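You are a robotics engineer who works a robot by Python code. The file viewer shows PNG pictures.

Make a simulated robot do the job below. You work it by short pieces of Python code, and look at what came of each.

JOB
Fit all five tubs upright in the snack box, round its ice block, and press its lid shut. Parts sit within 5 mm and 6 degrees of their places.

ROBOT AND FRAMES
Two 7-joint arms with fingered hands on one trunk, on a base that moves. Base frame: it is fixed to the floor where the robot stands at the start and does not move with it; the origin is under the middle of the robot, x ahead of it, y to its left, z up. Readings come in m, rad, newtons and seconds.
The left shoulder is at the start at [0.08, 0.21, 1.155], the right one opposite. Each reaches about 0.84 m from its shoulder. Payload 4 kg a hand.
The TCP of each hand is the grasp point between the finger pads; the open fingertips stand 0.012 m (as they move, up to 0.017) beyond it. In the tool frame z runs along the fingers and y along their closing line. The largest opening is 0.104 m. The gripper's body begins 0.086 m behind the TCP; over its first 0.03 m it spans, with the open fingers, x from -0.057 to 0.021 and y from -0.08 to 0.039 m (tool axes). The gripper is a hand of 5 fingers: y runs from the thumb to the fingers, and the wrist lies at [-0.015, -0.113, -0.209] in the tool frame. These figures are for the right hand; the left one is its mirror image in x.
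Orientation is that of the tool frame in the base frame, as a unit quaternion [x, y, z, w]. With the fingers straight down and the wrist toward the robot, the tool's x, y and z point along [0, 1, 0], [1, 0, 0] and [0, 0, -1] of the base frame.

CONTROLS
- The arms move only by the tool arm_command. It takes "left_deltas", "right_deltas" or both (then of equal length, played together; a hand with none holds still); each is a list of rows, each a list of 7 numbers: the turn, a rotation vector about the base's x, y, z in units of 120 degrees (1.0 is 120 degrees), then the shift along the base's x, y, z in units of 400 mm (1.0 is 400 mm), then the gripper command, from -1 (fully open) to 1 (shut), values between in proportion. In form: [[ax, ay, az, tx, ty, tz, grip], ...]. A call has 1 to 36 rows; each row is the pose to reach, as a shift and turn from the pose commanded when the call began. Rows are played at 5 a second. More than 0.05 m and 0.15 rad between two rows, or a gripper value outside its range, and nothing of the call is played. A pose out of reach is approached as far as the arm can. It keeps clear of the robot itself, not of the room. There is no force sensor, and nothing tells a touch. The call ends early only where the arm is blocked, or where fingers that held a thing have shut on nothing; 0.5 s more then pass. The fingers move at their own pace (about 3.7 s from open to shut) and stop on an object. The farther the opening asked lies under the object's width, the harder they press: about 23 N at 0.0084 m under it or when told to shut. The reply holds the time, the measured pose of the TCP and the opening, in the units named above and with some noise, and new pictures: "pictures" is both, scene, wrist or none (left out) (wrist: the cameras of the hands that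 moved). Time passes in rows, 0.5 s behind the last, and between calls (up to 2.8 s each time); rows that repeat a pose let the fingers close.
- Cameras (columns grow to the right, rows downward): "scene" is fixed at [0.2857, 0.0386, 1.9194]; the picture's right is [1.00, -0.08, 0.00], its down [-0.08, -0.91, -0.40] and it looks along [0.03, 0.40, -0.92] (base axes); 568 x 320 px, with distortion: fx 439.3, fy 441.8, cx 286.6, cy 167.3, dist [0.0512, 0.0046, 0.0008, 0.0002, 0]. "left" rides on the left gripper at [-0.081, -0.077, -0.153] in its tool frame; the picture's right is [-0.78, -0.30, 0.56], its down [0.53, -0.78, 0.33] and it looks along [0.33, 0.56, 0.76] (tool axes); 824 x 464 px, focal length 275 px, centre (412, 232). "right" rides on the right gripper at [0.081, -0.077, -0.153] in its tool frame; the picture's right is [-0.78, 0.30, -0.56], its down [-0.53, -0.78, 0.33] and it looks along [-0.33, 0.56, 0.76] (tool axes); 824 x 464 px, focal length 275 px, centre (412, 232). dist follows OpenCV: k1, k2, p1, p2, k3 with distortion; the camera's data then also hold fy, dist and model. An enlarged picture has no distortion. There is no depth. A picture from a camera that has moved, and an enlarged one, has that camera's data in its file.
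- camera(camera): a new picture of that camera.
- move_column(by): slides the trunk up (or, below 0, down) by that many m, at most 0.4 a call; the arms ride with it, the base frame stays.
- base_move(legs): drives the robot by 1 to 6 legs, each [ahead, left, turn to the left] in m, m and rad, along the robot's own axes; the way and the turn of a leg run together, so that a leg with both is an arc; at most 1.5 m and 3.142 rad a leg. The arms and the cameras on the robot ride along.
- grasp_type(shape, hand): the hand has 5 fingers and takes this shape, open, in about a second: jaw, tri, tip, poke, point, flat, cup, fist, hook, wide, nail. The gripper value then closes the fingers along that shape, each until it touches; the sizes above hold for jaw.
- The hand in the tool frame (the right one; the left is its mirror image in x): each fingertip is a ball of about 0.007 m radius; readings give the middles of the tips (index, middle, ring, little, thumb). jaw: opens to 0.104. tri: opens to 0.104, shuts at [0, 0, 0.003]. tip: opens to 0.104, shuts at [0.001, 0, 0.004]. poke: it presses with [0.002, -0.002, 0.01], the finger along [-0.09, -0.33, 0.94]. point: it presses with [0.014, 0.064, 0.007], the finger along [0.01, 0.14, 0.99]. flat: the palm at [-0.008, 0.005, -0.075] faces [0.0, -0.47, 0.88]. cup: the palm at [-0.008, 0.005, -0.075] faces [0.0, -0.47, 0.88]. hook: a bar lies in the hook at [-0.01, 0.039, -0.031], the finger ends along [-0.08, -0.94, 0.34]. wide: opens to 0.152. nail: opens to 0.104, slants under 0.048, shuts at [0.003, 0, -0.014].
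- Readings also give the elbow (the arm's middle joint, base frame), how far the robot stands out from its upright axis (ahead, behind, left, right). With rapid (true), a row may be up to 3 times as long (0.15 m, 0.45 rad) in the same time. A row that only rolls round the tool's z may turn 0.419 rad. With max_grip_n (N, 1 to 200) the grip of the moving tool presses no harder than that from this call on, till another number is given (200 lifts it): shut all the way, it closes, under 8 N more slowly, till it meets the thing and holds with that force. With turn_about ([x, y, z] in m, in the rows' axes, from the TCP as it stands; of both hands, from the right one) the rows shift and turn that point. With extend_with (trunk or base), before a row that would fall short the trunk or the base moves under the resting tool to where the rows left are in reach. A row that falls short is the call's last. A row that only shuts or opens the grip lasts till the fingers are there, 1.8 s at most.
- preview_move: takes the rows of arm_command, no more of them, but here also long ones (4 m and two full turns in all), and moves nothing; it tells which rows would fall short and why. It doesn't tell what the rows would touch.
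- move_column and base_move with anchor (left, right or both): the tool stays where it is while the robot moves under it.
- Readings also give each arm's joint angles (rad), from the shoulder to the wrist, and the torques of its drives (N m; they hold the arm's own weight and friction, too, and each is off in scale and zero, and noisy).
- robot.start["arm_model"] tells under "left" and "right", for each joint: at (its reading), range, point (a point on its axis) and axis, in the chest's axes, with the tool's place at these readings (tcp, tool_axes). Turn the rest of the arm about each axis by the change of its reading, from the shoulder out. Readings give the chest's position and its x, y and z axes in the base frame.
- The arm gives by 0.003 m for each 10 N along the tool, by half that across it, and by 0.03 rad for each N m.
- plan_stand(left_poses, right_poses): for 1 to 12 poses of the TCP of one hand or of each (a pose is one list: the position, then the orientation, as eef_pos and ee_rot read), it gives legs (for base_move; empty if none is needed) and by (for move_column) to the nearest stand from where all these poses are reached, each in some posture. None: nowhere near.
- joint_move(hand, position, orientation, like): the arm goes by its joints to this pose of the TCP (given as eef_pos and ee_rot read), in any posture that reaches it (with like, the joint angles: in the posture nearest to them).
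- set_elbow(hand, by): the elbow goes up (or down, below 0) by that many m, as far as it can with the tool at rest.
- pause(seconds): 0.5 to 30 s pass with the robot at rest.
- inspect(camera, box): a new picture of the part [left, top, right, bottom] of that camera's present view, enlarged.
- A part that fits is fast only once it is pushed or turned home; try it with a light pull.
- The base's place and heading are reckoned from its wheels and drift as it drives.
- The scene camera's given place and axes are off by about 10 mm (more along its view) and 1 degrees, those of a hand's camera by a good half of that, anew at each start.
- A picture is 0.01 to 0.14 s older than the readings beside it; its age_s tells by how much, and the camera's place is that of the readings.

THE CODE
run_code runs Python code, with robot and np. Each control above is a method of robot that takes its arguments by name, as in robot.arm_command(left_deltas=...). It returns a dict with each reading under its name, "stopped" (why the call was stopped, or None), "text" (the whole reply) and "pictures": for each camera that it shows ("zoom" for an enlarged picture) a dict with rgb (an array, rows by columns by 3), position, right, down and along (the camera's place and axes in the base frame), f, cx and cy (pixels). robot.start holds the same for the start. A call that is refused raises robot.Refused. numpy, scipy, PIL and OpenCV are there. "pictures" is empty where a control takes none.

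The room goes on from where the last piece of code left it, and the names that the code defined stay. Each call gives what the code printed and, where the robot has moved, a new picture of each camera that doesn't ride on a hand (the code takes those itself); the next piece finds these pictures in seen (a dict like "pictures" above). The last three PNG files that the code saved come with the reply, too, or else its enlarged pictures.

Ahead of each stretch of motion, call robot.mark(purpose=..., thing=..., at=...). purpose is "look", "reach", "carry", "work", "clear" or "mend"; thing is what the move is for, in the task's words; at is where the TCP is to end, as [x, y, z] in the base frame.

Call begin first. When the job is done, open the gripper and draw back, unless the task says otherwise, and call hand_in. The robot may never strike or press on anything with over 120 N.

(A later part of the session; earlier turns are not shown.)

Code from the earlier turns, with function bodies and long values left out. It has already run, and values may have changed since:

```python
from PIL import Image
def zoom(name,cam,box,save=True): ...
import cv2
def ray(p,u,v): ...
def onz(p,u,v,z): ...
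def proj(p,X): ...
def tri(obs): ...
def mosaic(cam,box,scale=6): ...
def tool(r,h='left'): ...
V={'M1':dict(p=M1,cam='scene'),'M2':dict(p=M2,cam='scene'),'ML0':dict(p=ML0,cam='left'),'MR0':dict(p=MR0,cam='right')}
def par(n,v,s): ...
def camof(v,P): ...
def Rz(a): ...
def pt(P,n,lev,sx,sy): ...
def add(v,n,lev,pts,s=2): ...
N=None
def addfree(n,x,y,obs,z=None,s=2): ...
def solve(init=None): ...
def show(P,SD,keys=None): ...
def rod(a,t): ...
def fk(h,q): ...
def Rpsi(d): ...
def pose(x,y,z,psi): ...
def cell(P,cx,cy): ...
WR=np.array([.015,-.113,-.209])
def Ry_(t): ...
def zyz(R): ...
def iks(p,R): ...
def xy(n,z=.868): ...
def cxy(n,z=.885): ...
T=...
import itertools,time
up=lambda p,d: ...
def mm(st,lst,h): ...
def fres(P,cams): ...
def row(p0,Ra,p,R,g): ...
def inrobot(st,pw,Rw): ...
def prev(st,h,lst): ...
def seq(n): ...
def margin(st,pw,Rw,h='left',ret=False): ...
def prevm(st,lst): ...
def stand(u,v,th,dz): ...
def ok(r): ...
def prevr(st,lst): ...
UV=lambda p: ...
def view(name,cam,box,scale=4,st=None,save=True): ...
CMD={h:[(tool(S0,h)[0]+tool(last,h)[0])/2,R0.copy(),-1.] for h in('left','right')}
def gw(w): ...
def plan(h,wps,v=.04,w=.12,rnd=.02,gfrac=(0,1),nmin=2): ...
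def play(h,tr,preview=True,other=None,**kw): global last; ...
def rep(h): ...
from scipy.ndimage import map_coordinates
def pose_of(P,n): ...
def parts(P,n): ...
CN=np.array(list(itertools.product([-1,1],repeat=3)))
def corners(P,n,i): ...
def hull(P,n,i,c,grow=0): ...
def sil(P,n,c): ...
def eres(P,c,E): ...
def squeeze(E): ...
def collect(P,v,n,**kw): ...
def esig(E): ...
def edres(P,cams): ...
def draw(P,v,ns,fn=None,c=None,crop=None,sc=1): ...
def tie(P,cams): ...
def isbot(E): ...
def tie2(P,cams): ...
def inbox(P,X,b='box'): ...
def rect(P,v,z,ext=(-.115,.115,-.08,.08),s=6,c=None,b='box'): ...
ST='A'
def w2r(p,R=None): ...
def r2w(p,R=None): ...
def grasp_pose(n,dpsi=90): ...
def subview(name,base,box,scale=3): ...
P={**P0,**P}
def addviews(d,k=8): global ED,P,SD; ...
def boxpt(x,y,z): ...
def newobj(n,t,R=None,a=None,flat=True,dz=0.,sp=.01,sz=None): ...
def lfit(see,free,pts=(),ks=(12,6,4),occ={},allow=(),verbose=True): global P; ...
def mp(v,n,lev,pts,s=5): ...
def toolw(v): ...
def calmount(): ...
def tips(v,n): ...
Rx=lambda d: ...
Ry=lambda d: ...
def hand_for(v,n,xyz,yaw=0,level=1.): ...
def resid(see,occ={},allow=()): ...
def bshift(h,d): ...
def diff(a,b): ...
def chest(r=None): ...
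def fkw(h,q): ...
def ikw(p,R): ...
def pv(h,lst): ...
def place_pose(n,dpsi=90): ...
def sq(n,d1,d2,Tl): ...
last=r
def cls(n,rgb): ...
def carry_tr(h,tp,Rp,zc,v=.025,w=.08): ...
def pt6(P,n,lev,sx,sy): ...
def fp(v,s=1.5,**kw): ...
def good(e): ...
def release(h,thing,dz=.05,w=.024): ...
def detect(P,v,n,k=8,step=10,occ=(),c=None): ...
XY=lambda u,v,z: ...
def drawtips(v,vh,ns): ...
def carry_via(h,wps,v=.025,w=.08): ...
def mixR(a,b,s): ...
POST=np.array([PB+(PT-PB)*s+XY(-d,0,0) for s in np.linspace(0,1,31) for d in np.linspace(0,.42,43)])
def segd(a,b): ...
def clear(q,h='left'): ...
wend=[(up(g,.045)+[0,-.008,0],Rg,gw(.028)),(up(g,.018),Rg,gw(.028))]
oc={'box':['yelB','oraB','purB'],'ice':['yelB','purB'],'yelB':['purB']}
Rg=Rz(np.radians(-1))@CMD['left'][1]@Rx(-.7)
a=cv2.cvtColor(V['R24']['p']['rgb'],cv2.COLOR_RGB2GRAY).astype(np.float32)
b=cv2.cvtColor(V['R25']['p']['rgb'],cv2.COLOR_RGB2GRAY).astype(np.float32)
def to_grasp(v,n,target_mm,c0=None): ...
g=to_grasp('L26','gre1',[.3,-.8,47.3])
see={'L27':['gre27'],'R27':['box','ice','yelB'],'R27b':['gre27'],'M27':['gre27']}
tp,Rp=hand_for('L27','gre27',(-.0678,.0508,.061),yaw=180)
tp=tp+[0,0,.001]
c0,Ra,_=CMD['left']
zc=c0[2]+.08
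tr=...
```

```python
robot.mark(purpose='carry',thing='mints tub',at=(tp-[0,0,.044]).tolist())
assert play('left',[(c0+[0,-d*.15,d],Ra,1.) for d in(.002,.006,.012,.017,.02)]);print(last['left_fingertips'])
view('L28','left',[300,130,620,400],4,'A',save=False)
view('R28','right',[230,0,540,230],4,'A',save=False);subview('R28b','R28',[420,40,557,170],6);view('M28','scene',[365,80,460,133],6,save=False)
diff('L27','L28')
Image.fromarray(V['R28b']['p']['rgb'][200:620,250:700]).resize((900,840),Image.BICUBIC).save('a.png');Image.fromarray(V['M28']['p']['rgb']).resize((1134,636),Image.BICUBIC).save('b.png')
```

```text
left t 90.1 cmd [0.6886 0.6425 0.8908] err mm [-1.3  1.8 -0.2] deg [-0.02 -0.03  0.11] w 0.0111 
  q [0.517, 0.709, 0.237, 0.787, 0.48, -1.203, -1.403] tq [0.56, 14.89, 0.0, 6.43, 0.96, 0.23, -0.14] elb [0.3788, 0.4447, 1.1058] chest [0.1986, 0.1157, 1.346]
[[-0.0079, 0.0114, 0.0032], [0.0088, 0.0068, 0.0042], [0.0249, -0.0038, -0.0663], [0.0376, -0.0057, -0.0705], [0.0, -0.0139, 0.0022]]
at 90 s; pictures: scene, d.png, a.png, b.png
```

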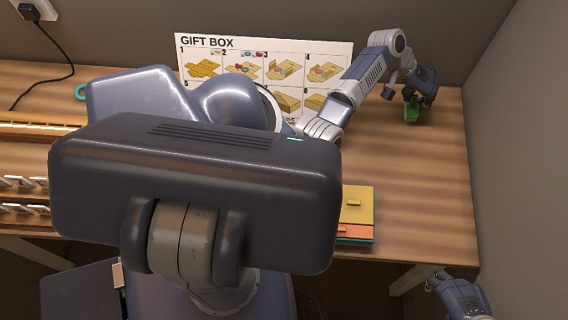

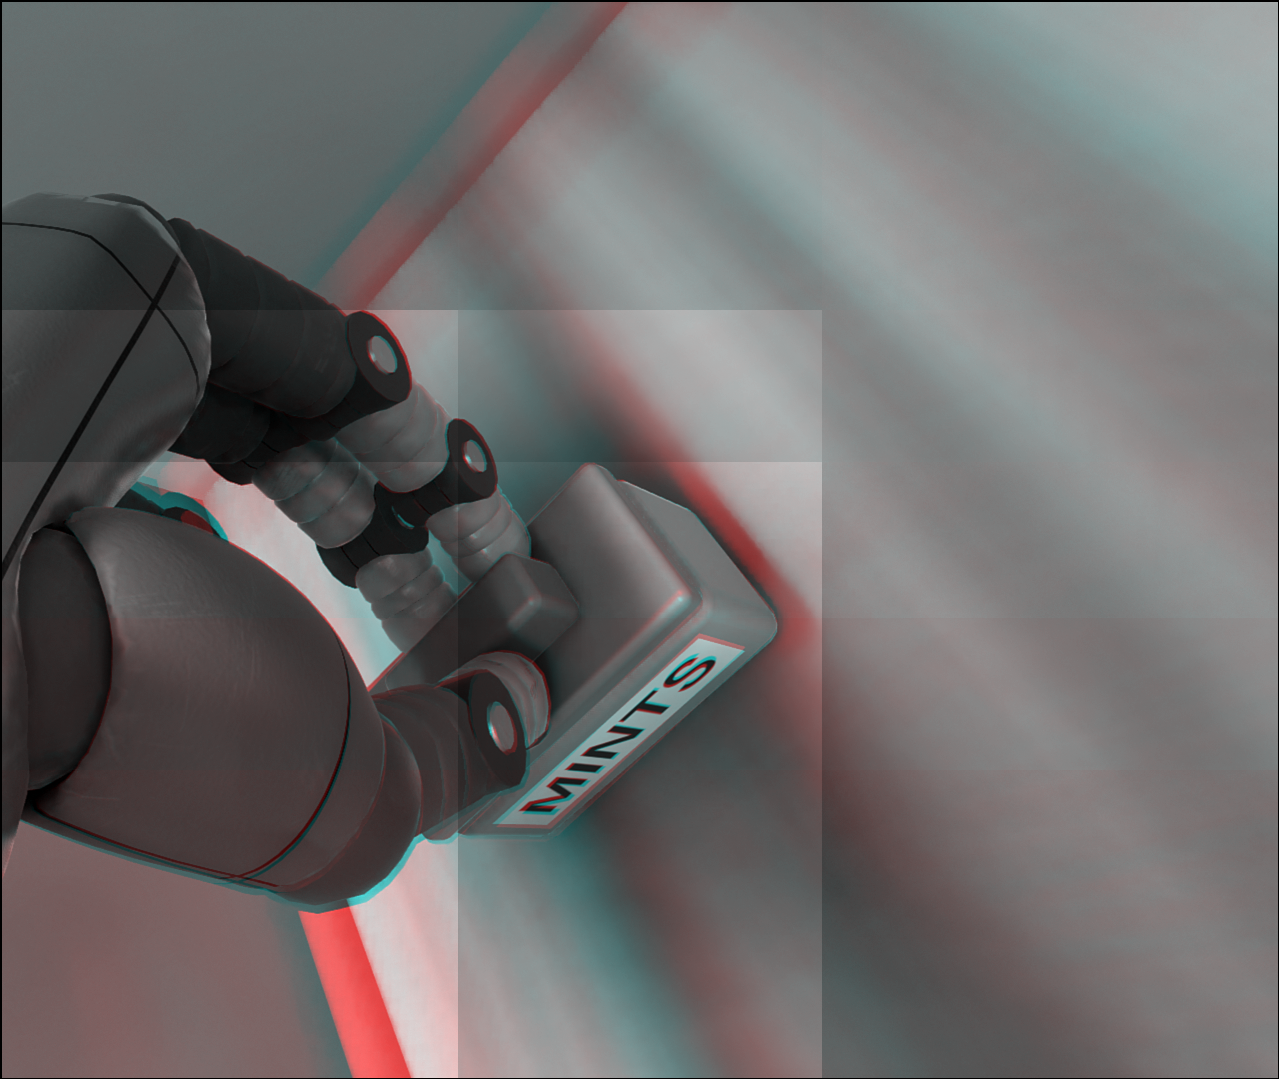

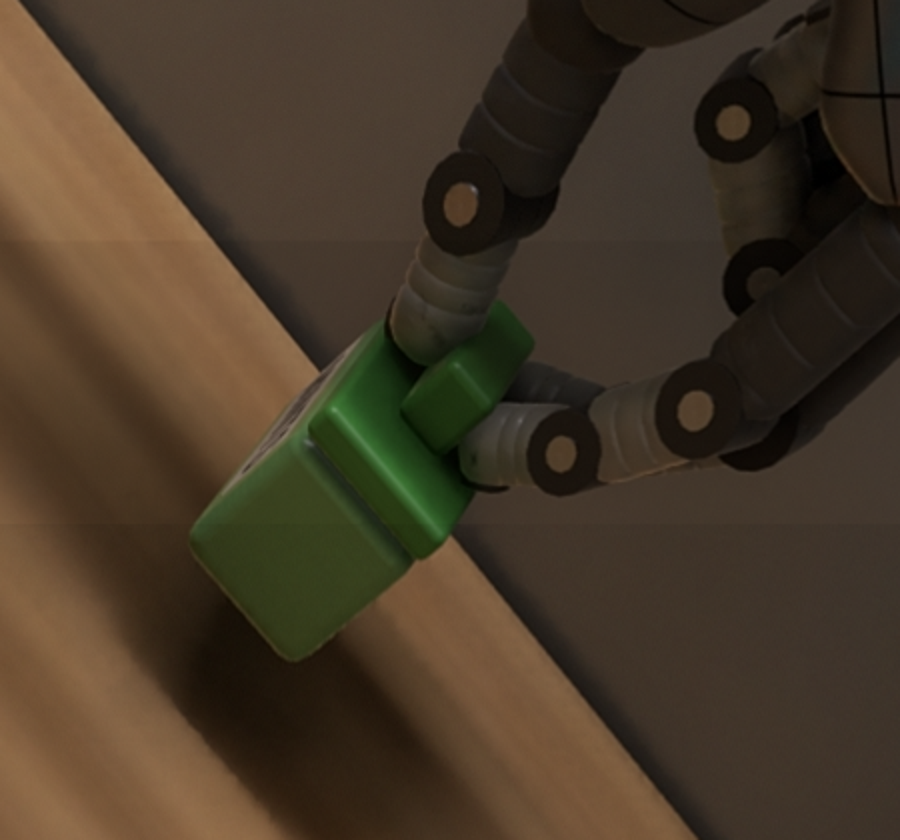

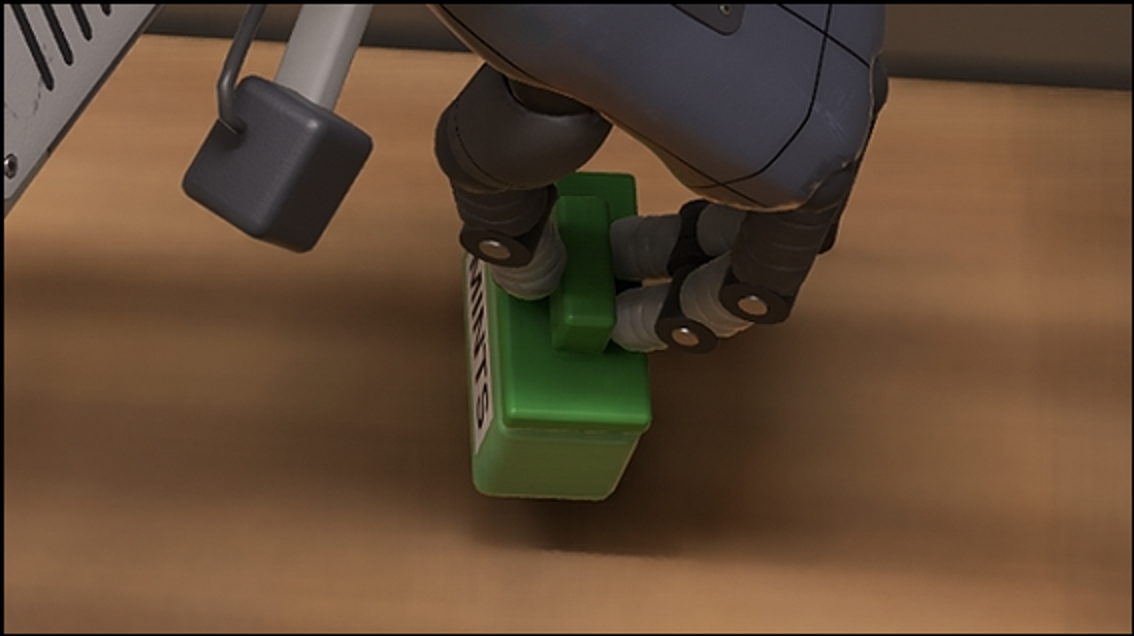

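```python
newobj('gre28',pose_of(P,'gre27')[0]+[0,-.001,.02],a=P['gre27_a'],flat=False)
h2=lambda L,o=(0,0):[None if q is None else((q[0]+.5)/2-.5+o[0],(q[1]+.5)/2-.5+o[1]) for q in L]
sx=V['M28']['p']['rgb'].shape;print(sx)
pts=mp('L28','gre28','top',[(697,598),(428,840),N,(590,460)],4)+mp('L28','gre28','bot',[(785,628),N,N,(692,507)],4)+mp('M28','gre28','top',h2([(505,422),N,(636,173),(652,423)]),2)+mp('M28','gre28','bot',h2([(472,498),N,N,(612,502)]),2)+mp('R28b','gre28','top',h2([(330,402),N,N,(444,543)],(250,200)),2)+mp('R28b','gre28','bot',h2([(186,537),N,N,(293,667)],(250,200)),2)
see={'L28':['gre28'],'R28':['box','ice','yelB'],'R28b':['gre28'],'M28':['gre28']}
lfit(see,['gre28'],pts,ks=(6,4),occ=oc);tips('L28','gre28')
tp,Rp=hand_for('L28','gre28',(-.0678,.0508,.061),yaw=180,level=.8);print(tp)
assert np.linalg.norm(tp-[.367,.4376,.9328])<.008
c0,Ra,_=CMD['left'];zc=.951
tr=plan('left',[(p,R,1) for p,R in[(XY(.555,.69,zc-.02),mixR(Ra,Rp,.15)),(XY(.46,.585,zc),mixR(Ra,Rp,.55)),(np.r_[tp[:2]+[.008,.004],zc],Rp),(tp,Rp)]],v=.028,w=.11,rnd=.015)
print(pv('left',[(p,R) for p,R,_ in tr]+[(up(tp,-d),Rp) for d in(.01,.02,.03,.045)]))
robot.mark(purpose='carry',thing='mints tub',at=(tp-[0,0,.043]).tolist())
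assert play('left',tr);print(last['left_fingertips'])
view('L29','left',[300,110,760,464],3,'A')
view('R29','right',[230,0,480,200],5,'A')
```

```text
(318, 567, 3)
edges {('L28', 'gre28'): 1, ('R28', 'box'): 2, ('R28', 'ice'): 1, ('R28', 'yelB'): 2, ('R28b', 'gre28'): 1, ('M28', 'gre28'): 2} rms 0.6
gre28 xy 0.69 0.6454 in box mm [209.65 313.81  20.1 ] ± [0.47 0.54 0.83] yaw rel, rx, ry [90.5  -1.   -0.11] ± [0.37 0.57 0.58]
 cam R28 [-1.4 -0.3 -0.2] [-0.08  0.16  0.05]
 cam L28 [-0.9 -1.3 -0.2] [-0.03  0.04 -0.04]
TCP in gre28 [-0.8 -2.4 46.9] tips [[-10.4, -12.2, 43.0], [6.9, -10.8, 43.6], [17.9, -1.6, 115.3], [30.2, -2.0, 120.7], [1.9, 11.2, 44.6]]
[0.3675 0.4377 0.9316]
every row is in reach
left t 94.1 cmd [0.3675 0.4377 0.9316] err mm [-0.5 -0.   1.3] deg [-0.11 -0.07 -0.06] w 0.0108 
  q [0.082, -0.709, -0.152, 2.246, -0.728, -1.319, 1.121] tq [0.19, -1.12, 0.14, 6.09, -0.72, 0.41, -0.15] elb [0.031, 0.2845, 1.131] chest [0.1979, 0.1135, 1.3456]
[[-0.0079, 0.0114, 0.0032], [0.0088, 0.0068, 0.0042], [0.0249, -0.0038, -0.0663], [0.0376, -0.0057, -0.0705], [0.0006, -0.0135, 0.0018]]
at 94 s; pictures: scene, L29.png, R29.png
```

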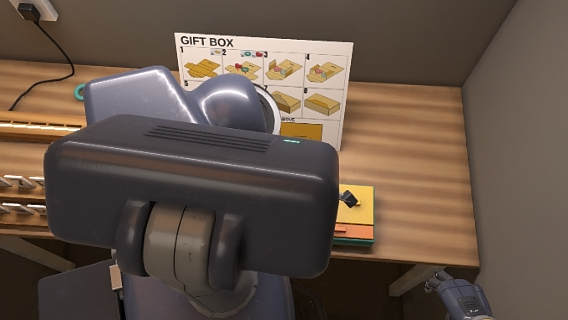

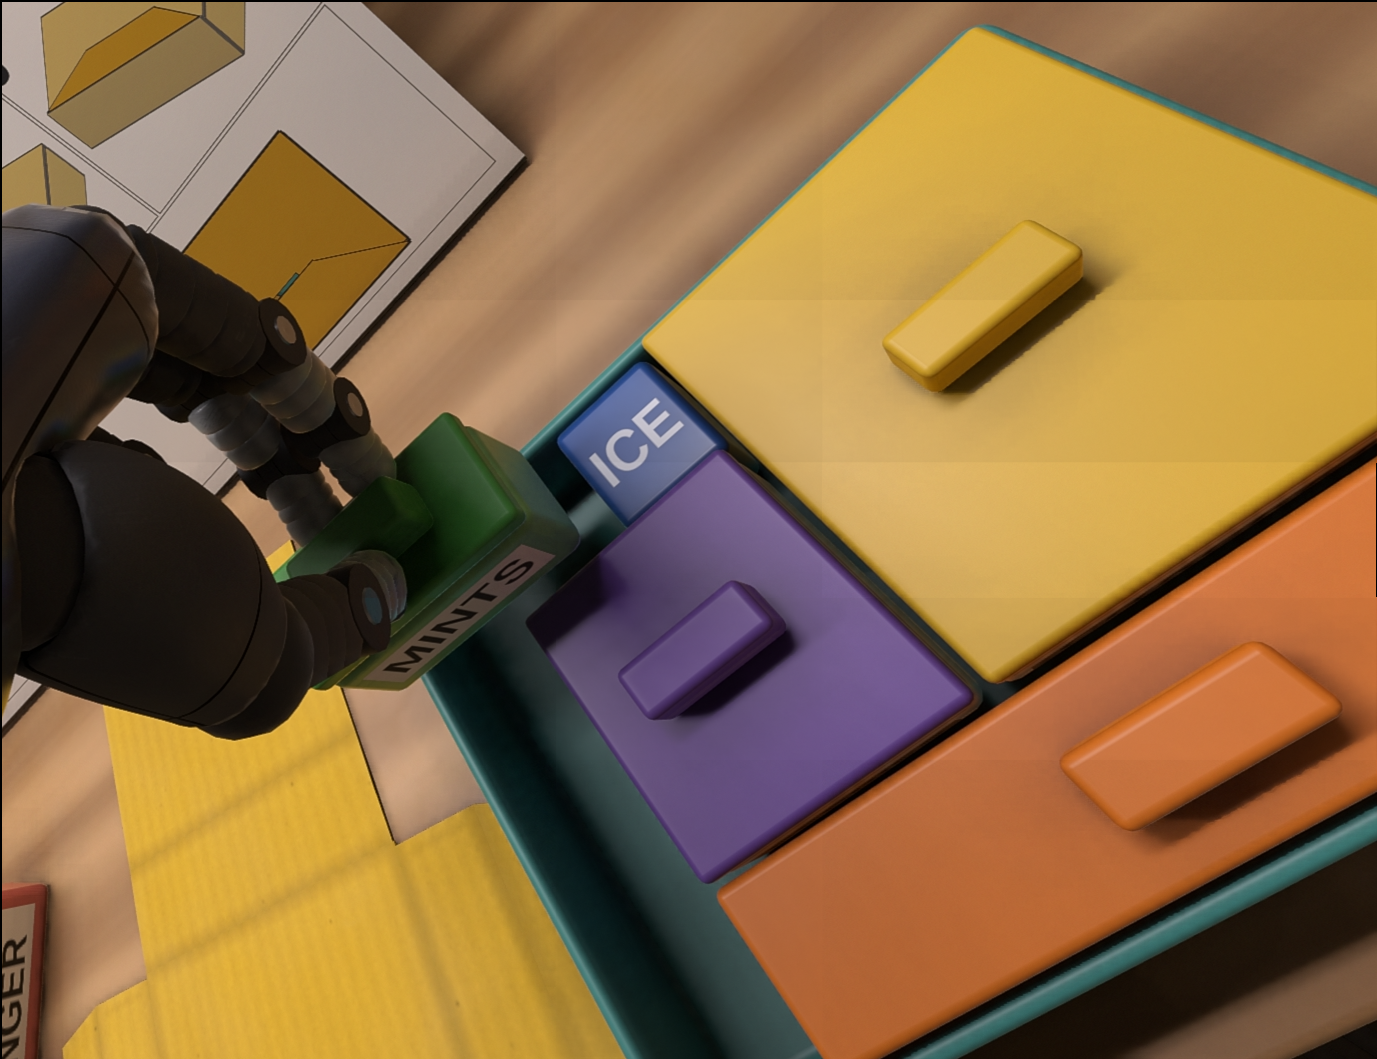

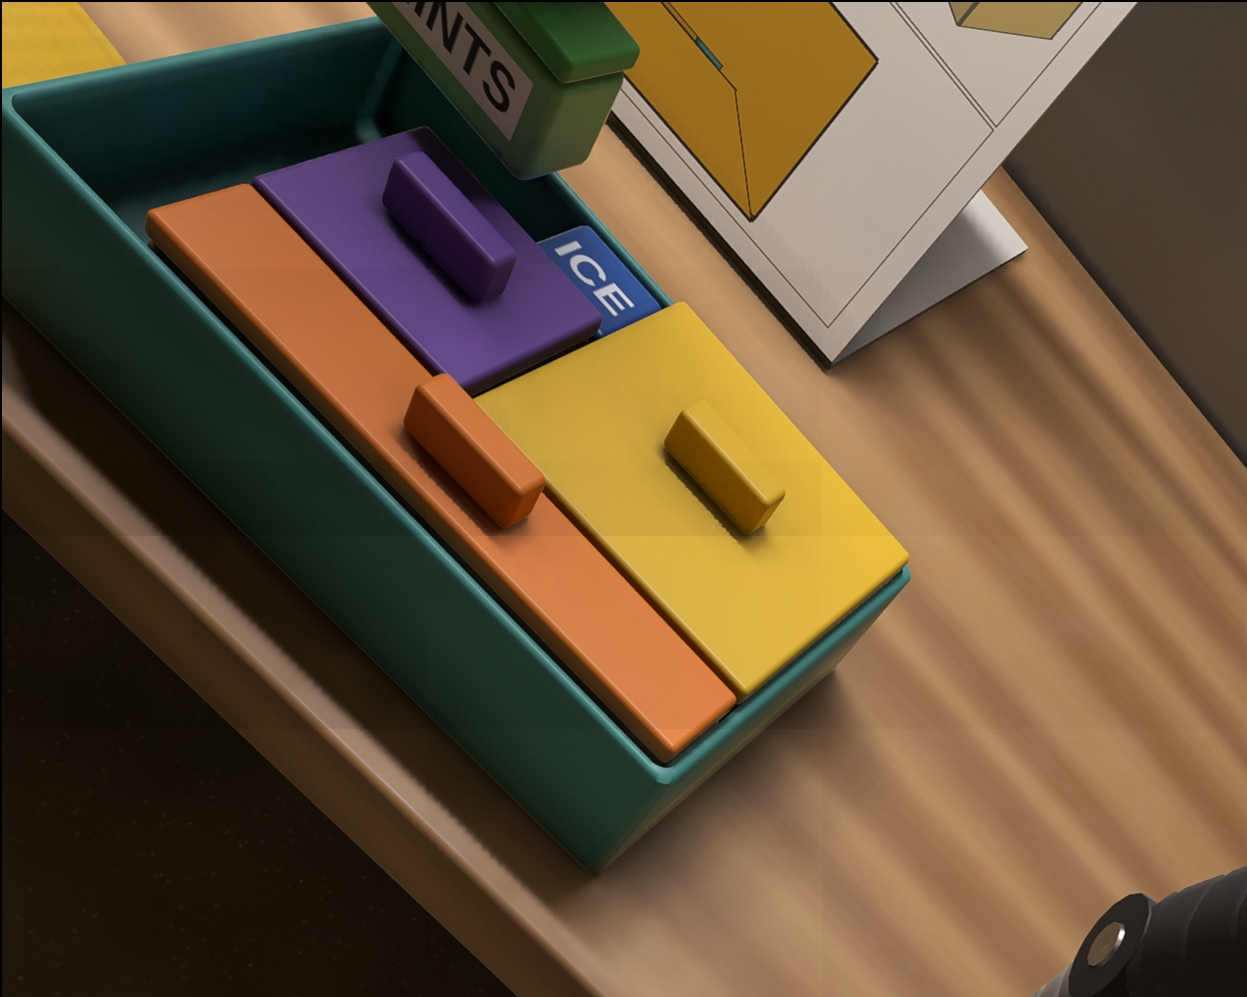

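```python
_detect=detect;GRAD={}
def detect(P,v,n,k=8,step=10,occ=(),c=None):
    out=_detect(P,v,n,k,step,occ,c)
    if (v,n) not in GRAD: return out
    c=camof(V[v],P);im=np.sqrt(c['rgb'].astype(np.float32));h,w=im.shape[:2]
    for i,a,b,A,B,nn in sil(P,n,c):
        key=(i,)+tuple((CN[a]+CN[b])//2)
        if key not in GRAD[v,n]: continue
        out=[e for e in out if (e[2],)+tuple((CN[e[3]]+CN[e[4]])//2)!=key];x0,y0,x1,y1=GRAD[v,n][key] or (0,0,w,h)
        ua,ub=proj(c,[A,B]);Ln=np.linalg.norm(ub-ua);e=(ub-ua)/Ln;nv=np.array([-e[1],e[0]]);mg=Ln*.003/np.linalg.norm(B-A);pts=[]
        for s in np.arange(mg,Ln-mg,6):
            q=ua+e*s
            if not(max(x0,k+6)<q[0]<min(x1,w-k-6) and max(y0,k+6)<q[1]<min(y1,h-k-6)): continue
            ts=np.arange(-k-1,k+1.01,.25);g=q+ts[:,None,None]*nv+np.arange(-3,3.1,1)[None,:,None]*e
            pr=np.stack([map_coordinates(im[...,ch],[g[...,1],g[...,0]],order=1).mean(1) for ch in range(3)],1)
            gr=np.linalg.norm(pr[8:]-pr[:-8],axis=1);j=gr.argmax()
            if 0<j<len(gr)-1 and gr[j]>.5: pts.append(q+nv*ts[j+4])
        if len(pts)>=3: out.append((v,n,i,a,b,np.array(pts)))
    return out
newobj('gre29',boxpt(-.0678,.0508,.061),a=P['box_a']+np.pi,flat=False)
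pts=mp('L29','gre29','top',[(528,513),N,N,(447,409)],4)+mp('L29','gre29','bot',[(583,538),(403,692),N,(520,452)],4)+mp('R29','gre29','top',[(568,62),N,N,(641,47)],5)+mp('R29','gre29','bot',[(523,185),N,N,(585,163)],4)+fp('L29',pe=(410,241),pf=(495,161),y5=(396,842))+fp('R29',pe=(752,219),pf=(827,327))
pts+=mp('L29','purB','top',[(525,621),(719,447),(976,696),(708,887)],3)+mp('L29','oraB','top',[(715,893),N,N,N],2)+mp('R29','oraB','top',[(247,181),(740,702),(673,755),(143,210)],2)
GRAD['L29','gre29']={(1,0,1,-1):None,(1,-1,0,-1):None,(0,0,-1,1):(398,0,600,600)}
GRAD['R29','gre29']={(1,0,1,-1):None,(1,-1,0,-1):None}
GRAD['L29','oraB']={(0,0,1,1):(1050,0,1400,700)}
see={'L29':['gre29','box','yelB','purB','oraB','ice'],'R29':['gre29','box','yelB','purB','oraB','ice']};oc={'box':['yelB','oraB','purB','gre29'],'yelB':['purB','oraB'],'ice':['yelB','purB']}
lfit(see,['gre29','purB','oraB'],pts,ks=(6,4,3),occ=oc,allow=['gre29']);resid(see,oc,['gre29']);tips('L29','gre29')
draw(P,'L29',see['L29'],crop=(250,320,800,760),sc=2);draw(P,'R29',see['R29'],crop=(300,0,750,350),sc=2)
```

```text
edges {('L29', 'gre29'): 3, ('L29', 'box'): 3, ('L29', 'yelB'): 3, ('L29', 'purB'): 2, ('L29', 'oraB'): 2, ('L29', 'ice'): 2, ('R29', 'gre29'): 3, ('R29', 'box'): 2, ('R29', 'yelB'): 2, ('R29', 'purB'): 2, ('R29', 'oraB'): 2, ('R29', 'ice'): 1} rms 1.01
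gre29 xy 0.3666 0.4364 in box mm [-70.69  49.95  62.67] ± [0.22 0.37 0.37] yaw rel, rx, ry [179.21   1.37  -0.58] ± [0.48 0.71 0.6 ]
purB xy 0.3934 0.3812 in box mm [-34.41   0.48  18.11] ± [0.15 0.18 0.2 ] yaw rel, rx, ry [ 0.8 -0.   0. ] ± [0.21 0.   0.  ]
oraB xy 0.436 0.3215 in box mm [ 18.29 -50.51  18.25] ± [0.27 0.1  0.2 ] yaw rel, rx, ry [ 0.19 -0.    0.  ] ± [0.08 0.   0.  ]
 cam R29 [-1.3  0.2  0.5] [-0.03  0.08  0.05]
 cam L29 [-1.5 -0.8 -1.4] [ 0.09 -0.04 -0.01]
L29 gre29 [(0, [0, -1, 1], [0.7, 0.4]), (1, [0, 1, -1], [0.3, 1.4]), (1, [-1, 0, -1], [0.7, 0.0])]
L29 box [(0, [0, -1, 1], [0.3, 0.6]), (0, [-1, 0, 1], [-0.3, 0.1]), (0, [0, 1, 1], [0.8, 0.7])]
L29 yelB [(0, [-1, 0, 1], [0.1, -0.2]), (0, [0, 1, 1], [-0.1, -0.2]), (0, [1, 0, 1], [-0.8, -0.5])]
L29 purB [(0, [-1, 0, 1], [-0.6, 0.3]), (0, [0, 1, 1], [0.3, -0.4])]
L29 oraB [(0, [0, -1, 1], [0.1, 2.6]), (0, [0, 1, 1], [1.9, 0.5])]
L29 ice [(0, [-1, 0, 1], [0.4, -0.8]), (0, [0, 1, 1], [0.7, 0.7])]
R29 gre29 [(0, [0, -1, 1], [0.2, -0.0]), (1, [-1, 0, -1], [0.5, -0.6]), (1, [0, 1, -1], [0.4, 2.4])]
R29 box [(0, [-1, 0, 1], [-0.2, -0.8]), (0, [0, 1, 1], [0.1, 0.4])]
R29 yelB [(0, [-1, 0, 1], [-0.5, -0.5]), (0, [0, 1, 1], [-0.2, -0.2])]
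R29 purB [(0, [-1, 0, 1], [0.2, 0.3]), (0, [0, 1, 1], [-0.1, 0.1])]
R29 oraB [(0, [0, 1, 1], [0.2, -0.2]), (2, [0, 1, 1], [0.8, 0.2])]
R29 ice [(0, [0, 1, 1], [0.6, 0.5])]
TCP in gre29 [-2.  -2.1 47.5] tips [[-11.5, -12.1, 43.9], [5.8, -10.5, 44.4], [17.3, 0.7, 115.7], [29.7, 0.7, 121.0], [1.1, 11.0, 45.3]]
at 94 s; pictures: L29_o.png, R29_o.png
```

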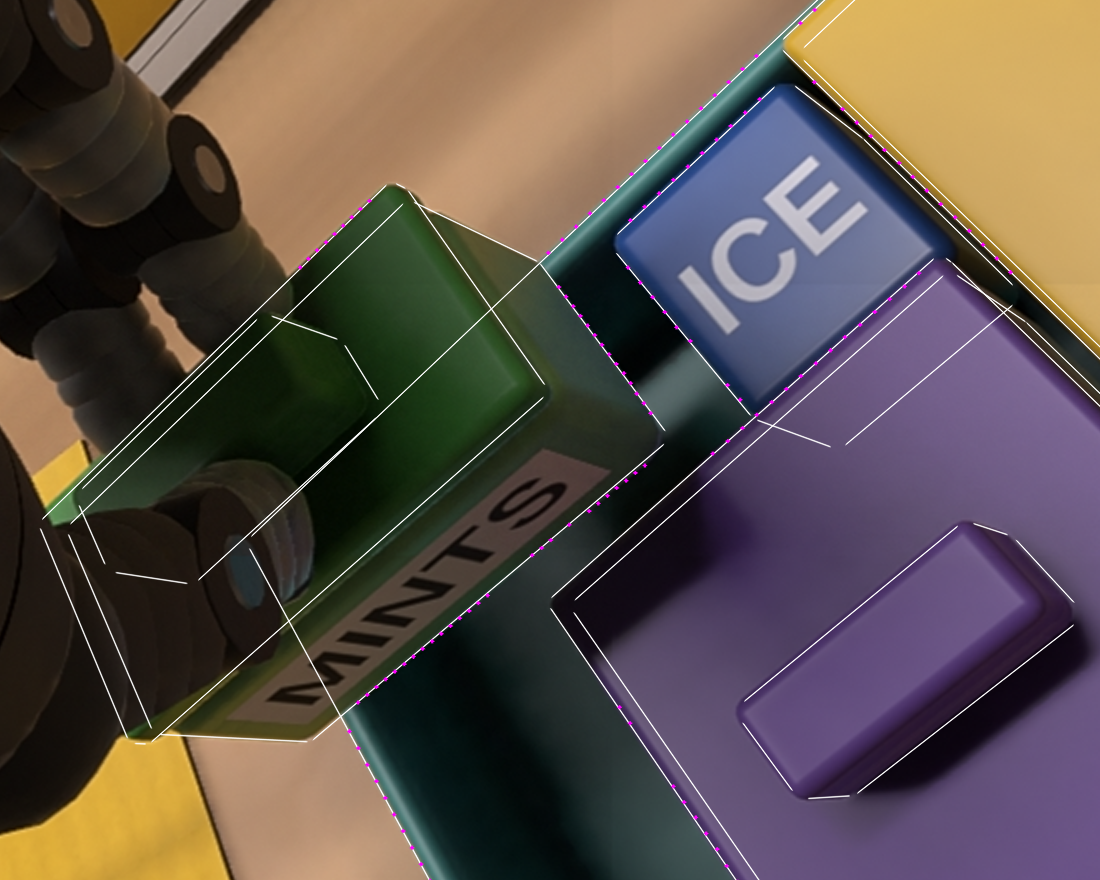

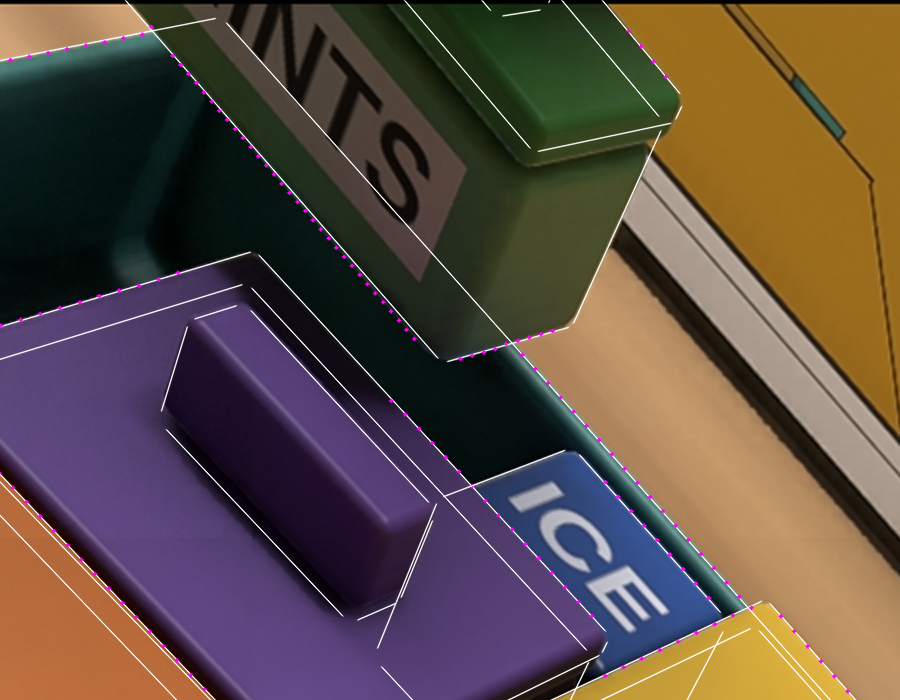

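```python
t1,R1=hand_for('L29','gre29',(-.0677,.0507,.058),yaw=180,level=.6)
t2,R2=hand_for('L29','gre29',(-.0677,.0507,.0505),yaw=180,level=.6)
assert np.linalg.norm(t2-CMD['left'][0])<.016
robot.mark(purpose='carry',thing='mints tub',at=(t2-[0,0,.033]).tolist())
assert play('left',plan('left',[(t1,R1,1),(t2,R2,1)],v=.007,rnd=.001))
view('L30','left',[300,90,760,464],3,'A',save=False)
view('R30','right',[230,0,480,200],5,'A',save=False)
newobj('gre30',boxpt(-.0677,.0507,.0505),a=P['box_a']+np.pi,flat=False)
GRAD['L30','gre30']={(1,0,1,-1):None,(1,-1,0,-1):None,(0,0,-1,1):(398,0,600,700),(1,1,1,0):None,(1,-1,-1,0):None}
GRAD['R30','gre30']={(1,0,1,-1):(0,0,420,120),(1,-1,0,-1):(530,0,700,400),(1,-1,-1,0):None,(1,1,1,0):None}
see={'L30':['gre30','box','yelB','purB','ice'],'R30':['gre30','box','yelB','purB','ice']};oc={'box':['yelB','oraB','purB','gre30'],'yelB':['purB','oraB'],'ice':['yelB','purB']}
lfit(see,['gre30'],fp('R30',pe=(752,219),pf=(827,327)),ks=(10,6,4,3),occ=oc,allow=['gre30']);resid({v:['gre30'] for v in see},oc,['gre30']);tips('L30','gre30')
draw(P,'L30',['gre30'],crop=(250,380,800,820),sc=2);draw(P,'R30',['gre30'],crop=(300,0,750,350),sc=2)
```

```text
left t 95.1 cmd [0.3701 0.4373 0.9195] err mm [-0.   0.4 -0. ] deg [-0.06  0.04  0.02] w 0.0108 
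  q [0.089, -0.698, -0.166, 2.192, -0.759, -1.293, 1.173] tq [0.26, -0.95, 0.13, 6.26, -0.78, 0.36, -0.09] elb [0.0367, 0.2861, 1.1274] chest [0.1979, 0.1135, 1.3456]
edges {('L30', 'gre30'): 5, ('L30', 'box'): 3, ('L30', 'yelB'): 2, ('L30', 'purB'): 2, ('L30', 'ice'): 2, ('R30', 'gre30'): 4, ('R30', 'box'): 2, ('R30', 'yelB'): 2, ('R30', 'purB'): 2, ('R30', 'ice'): 2} rms 0.62
gre30 xy 0.3703 0.4362 in box mm [-67.11  50.41  49.38] ± [0.18 0.33 0.35] yaw rel, rx, ry [179.9    1.99  -0.33] ± [0.38 0.62 0.48]
 cam R30 [-1.7  0.2  0.2] [-0.    0.09 -0.02]
 cam L30 [-2.5 -0.8 -1.9] [-0.06  0.01  0.04]
L30 gre30 [(0, [0, -1, 1], [0.2, 0.3]), (1, [0, 1, -1], [-0.6, 0.3]), (1, [1, 1, 0], [-0.1, -0.1]), (1, [-1, -1, 0], [-0.1, 0.3]), (1, [-1, 0, -1], [0.3, 0.5])]
R30 gre30 [(1, [-1, -1, 0], [0.1, -0.3]), (1, [-1, 0, -1], [0.8, -0.0]), (1, [0, 1, -1], [-0.4, 0.4])]
TCP in gre30 [-1.8 -1.6 47.2] tips [[-11.2, -11.7, 43.9], [6.0, -10.0, 44.3], [17.6, 2.9, 115.3], [30.1, 2.9, 120.6], [1.2, 11.5, 44.7]]
at 95 s; pictures: scene, L30_o.png, R30_o.png
```

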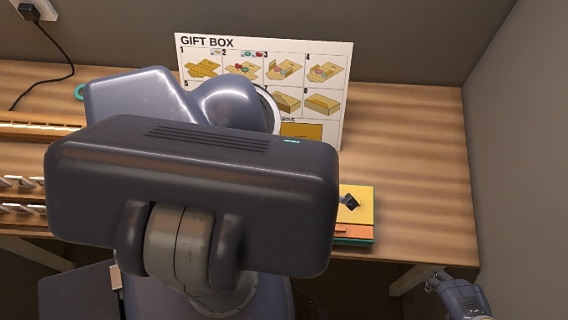

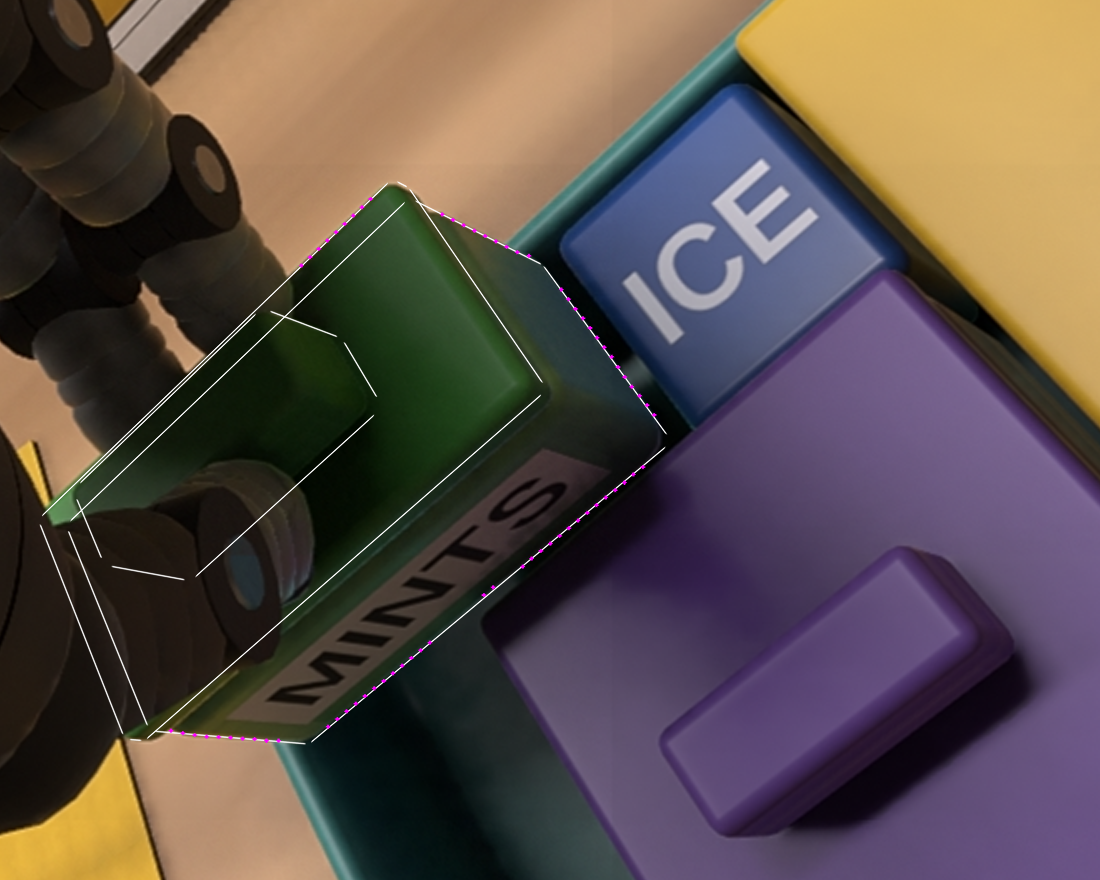

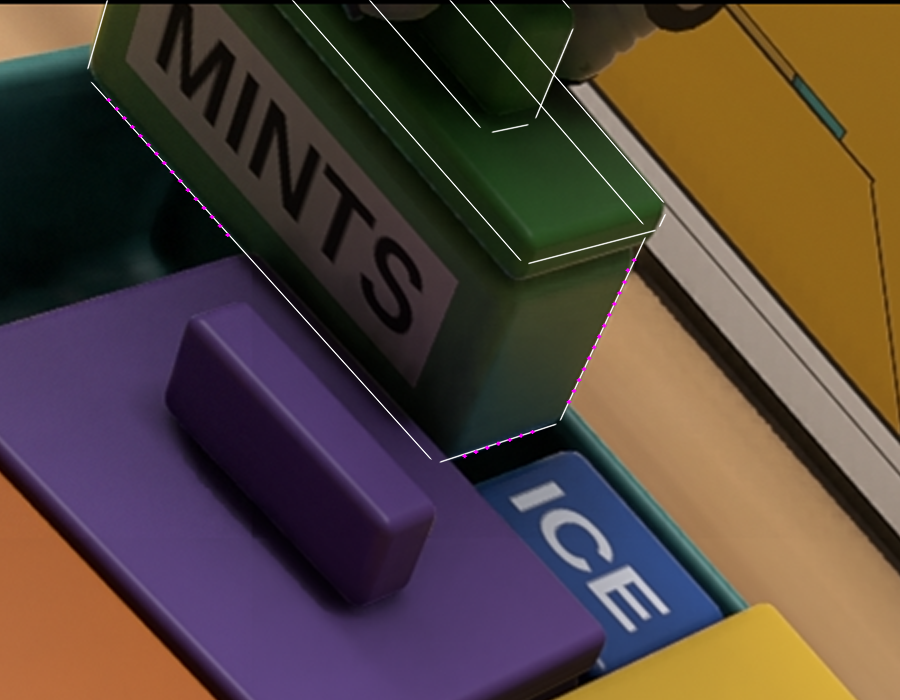

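```python
t1,R1=hand_for('L30','gre30',(-.0677,.0506,.046),yaw=180,level=.4)
t2,R2=hand_for('L30','gre30',(-.0677,.0510,.0172),yaw=180,level=.6)
assert np.linalg.norm((t2-CMD['left'][0])[:2])<.003
robot.mark(purpose='carry',thing='mints tub',at=t2.tolist())
assert play('left',plan('left',[(t1,R1,1),(t2,R2,1)],v=.006,rnd=.001))
view('L31','left',[300,90,760,464],3,'A',save=False)
view('R31','right',[230,0,480,200],5,'A')
diff('L30','L31')
```

```text
left t 96.9 cmd [0.3693 0.4371 0.8874] err mm [0.3 1.3 1.2] deg [-0.24 -0.07 -0.02] w 0.0108 
  q [0.087, -0.703, -0.164, 2.08, -0.805, -1.203, 1.267] tq [0.06, -1.94, -0.47, 5.38, -0.63, 0.4, -0.07] elb [0.0328, 0.2839, 1.1305] chest [0.1978, 0.1135, 1.3456]
at 97 s; pictures: scene, R31.png, d.png
```

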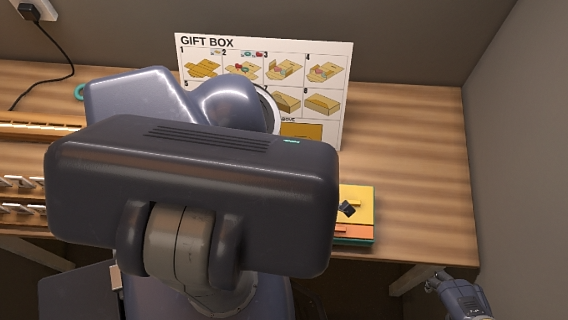

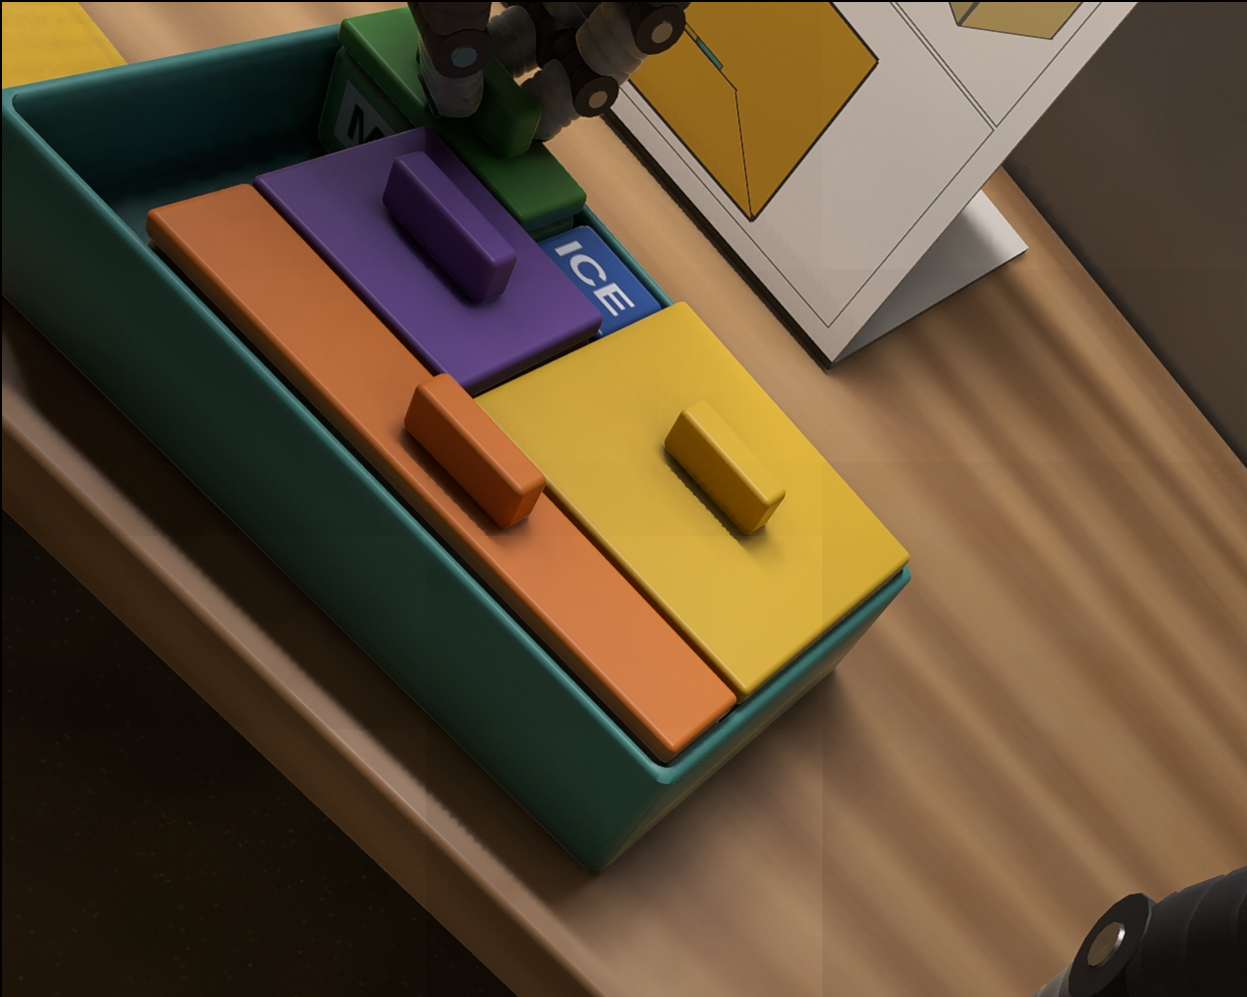

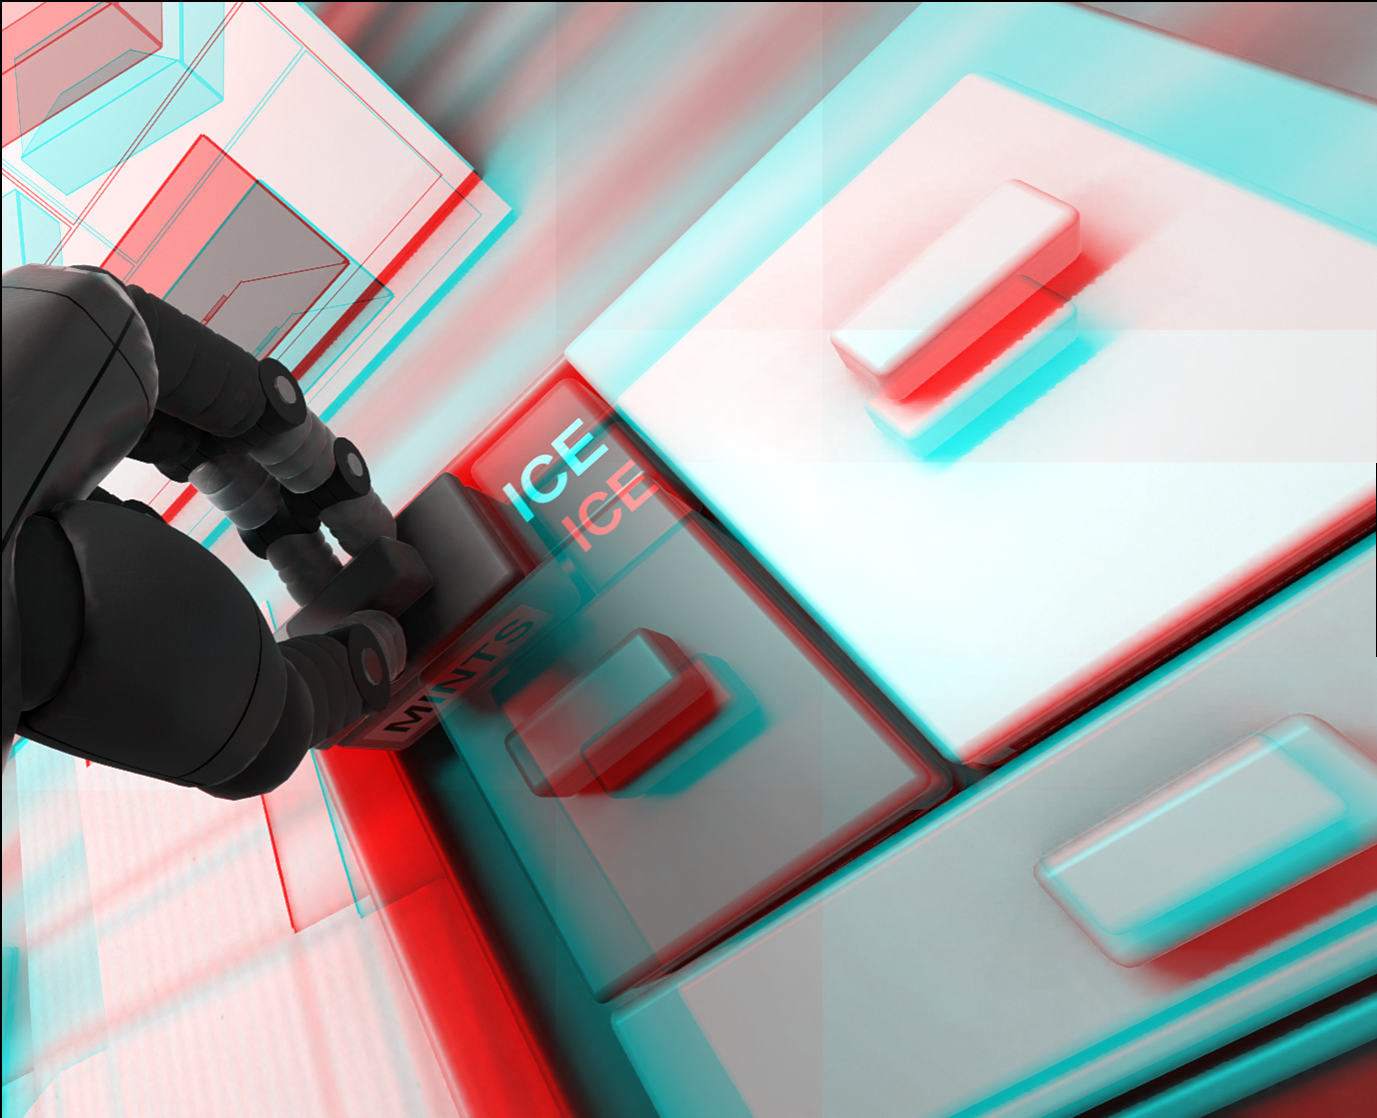

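```python
assert release('left','mints tub',.07)
view('L32','left',[330,130,740,464],3,'A',save=False)
view('R32','right',[230,0,480,200],5,'A',save=False)
newobj('greB',boxpt(-.0677,.051,.018),a=P['box_a']+np.pi,dz=.018,sz=.001)
see={'L32':['greB','box','yelB','purB','ice'],'R32':['greB','box','yelB','purB']};oc={'box':['yelB','oraB','purB','greB'],'yelB':['purB','oraB'],'ice':['yelB','purB'],'greB':['purB']}
lfit(see,['greB'],fp('R32',pe=(752,219),pf=(827,327)),ks=(12,6,4),occ=oc);draw(P,'L32',['greB'])
T['redR']=[(xy('red'),142.5),(cxy('red'),170)];T['lidL']=[(xy('lid',.875),-10),(cxy('lid',.915),80)]
res=[]
for u,v,th in itertools.product(np.arange(-.08,.17,.04),[.04,.08,.12,.15],[25,35,45,55,65,75]):
    st=stand(u,v,th,.19);res.append([u,v,th,mm(st,T['redR'][:1],'right'),mm(st,T['redR'][1:],'right'),mm(st,T['lidL'][:1],'left'),mm(st,T['lidL'][1:],'left'),mm(st,T['red'],'left')])
res=np.array(res);print(res[np.argsort(-res[:,3:7].min(1))[:14]].round(2))
```

```text
left t 99.7 cmd [0.3693 0.4371 0.9574] err mm [ 1.2 -0.9  1.1] deg [-0.22  0.04 -0.13] w 0.026 
  q [0.096, -0.703, -0.213, 2.311, -0.792, -1.388, 1.117] tq [0.22, -1.31, 0.15, 5.59, -0.75, 0.39, -0.1] elb [0.0328, 0.2839, 1.1305] chest [0.1978, 0.1135, 1.3456]
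edges {('L32', 'greB'): 1, ('L32', 'box'): 4, ('L32', 'yelB'): 3, ('L32', 'purB'): 2, ('L32', 'ice'): 2, ('R32', 'greB'): 3, ('R32', 'box'): 2, ('R32', 'yelB'): 2, ('R32', 'purB'): 2} rms 0.72
greB xy 0.3693 0.4373 in box mm [-68.22  51.34  18.16] ± [0.29 0.35 0.33] yaw rel, rx, ry [180.   0.  -0.] ± [0.34 0.   0.  ]
 cam L32 [-0.9 -0.2  0.1] [-0.06 -0.01  0.03]
 cam R32 [-1.7 -0.1  0.4] [-0.    0.06 -0.  ]
[[ 0.04  0.08 65.    1.01  0.8   0.6   0.6   0.76]
 [ 0.04  0.12 65.    0.97  0.74  0.68  0.57  0.65]
 [ 0.    0.08 55.    0.93  0.8   0.58  0.57  0.59]
 [ 0.    0.04 55.    0.7   0.81  0.56  0.59  0.69]
 [ 0.04  0.08 55.    0.84  0.84  0.53  0.56  0.52]
 [ 0.08  0.12 65.    1.    0.76  0.64  0.53  0.58]
 [ 0.04  0.15 65.    0.9   0.62  0.58  0.52  0.55]
 [ 0.08  0.15 65.    0.96  0.64  0.56  0.52  0.5 ]
 [ 0.08  0.12 75.    0.92  0.52  0.59  0.57  0.75]
 [ 0.12  0.12 65.    0.97  0.77  0.63  0.52  0.52]
 [ 0.08  0.08 55.    0.72  0.87  0.51  0.51  0.45]
 [ 0.    0.15 65.    0.84  0.61  0.62  0.5   0.65]
 [ 0.04  0.12 75.    0.88  0.48  0.69  0.59  0.77]
 [-0.04  0.04 45.    0.51  0.57  0.48  0.56  0.54]]
at 100 s; pictures: scene, L32_o.png
```

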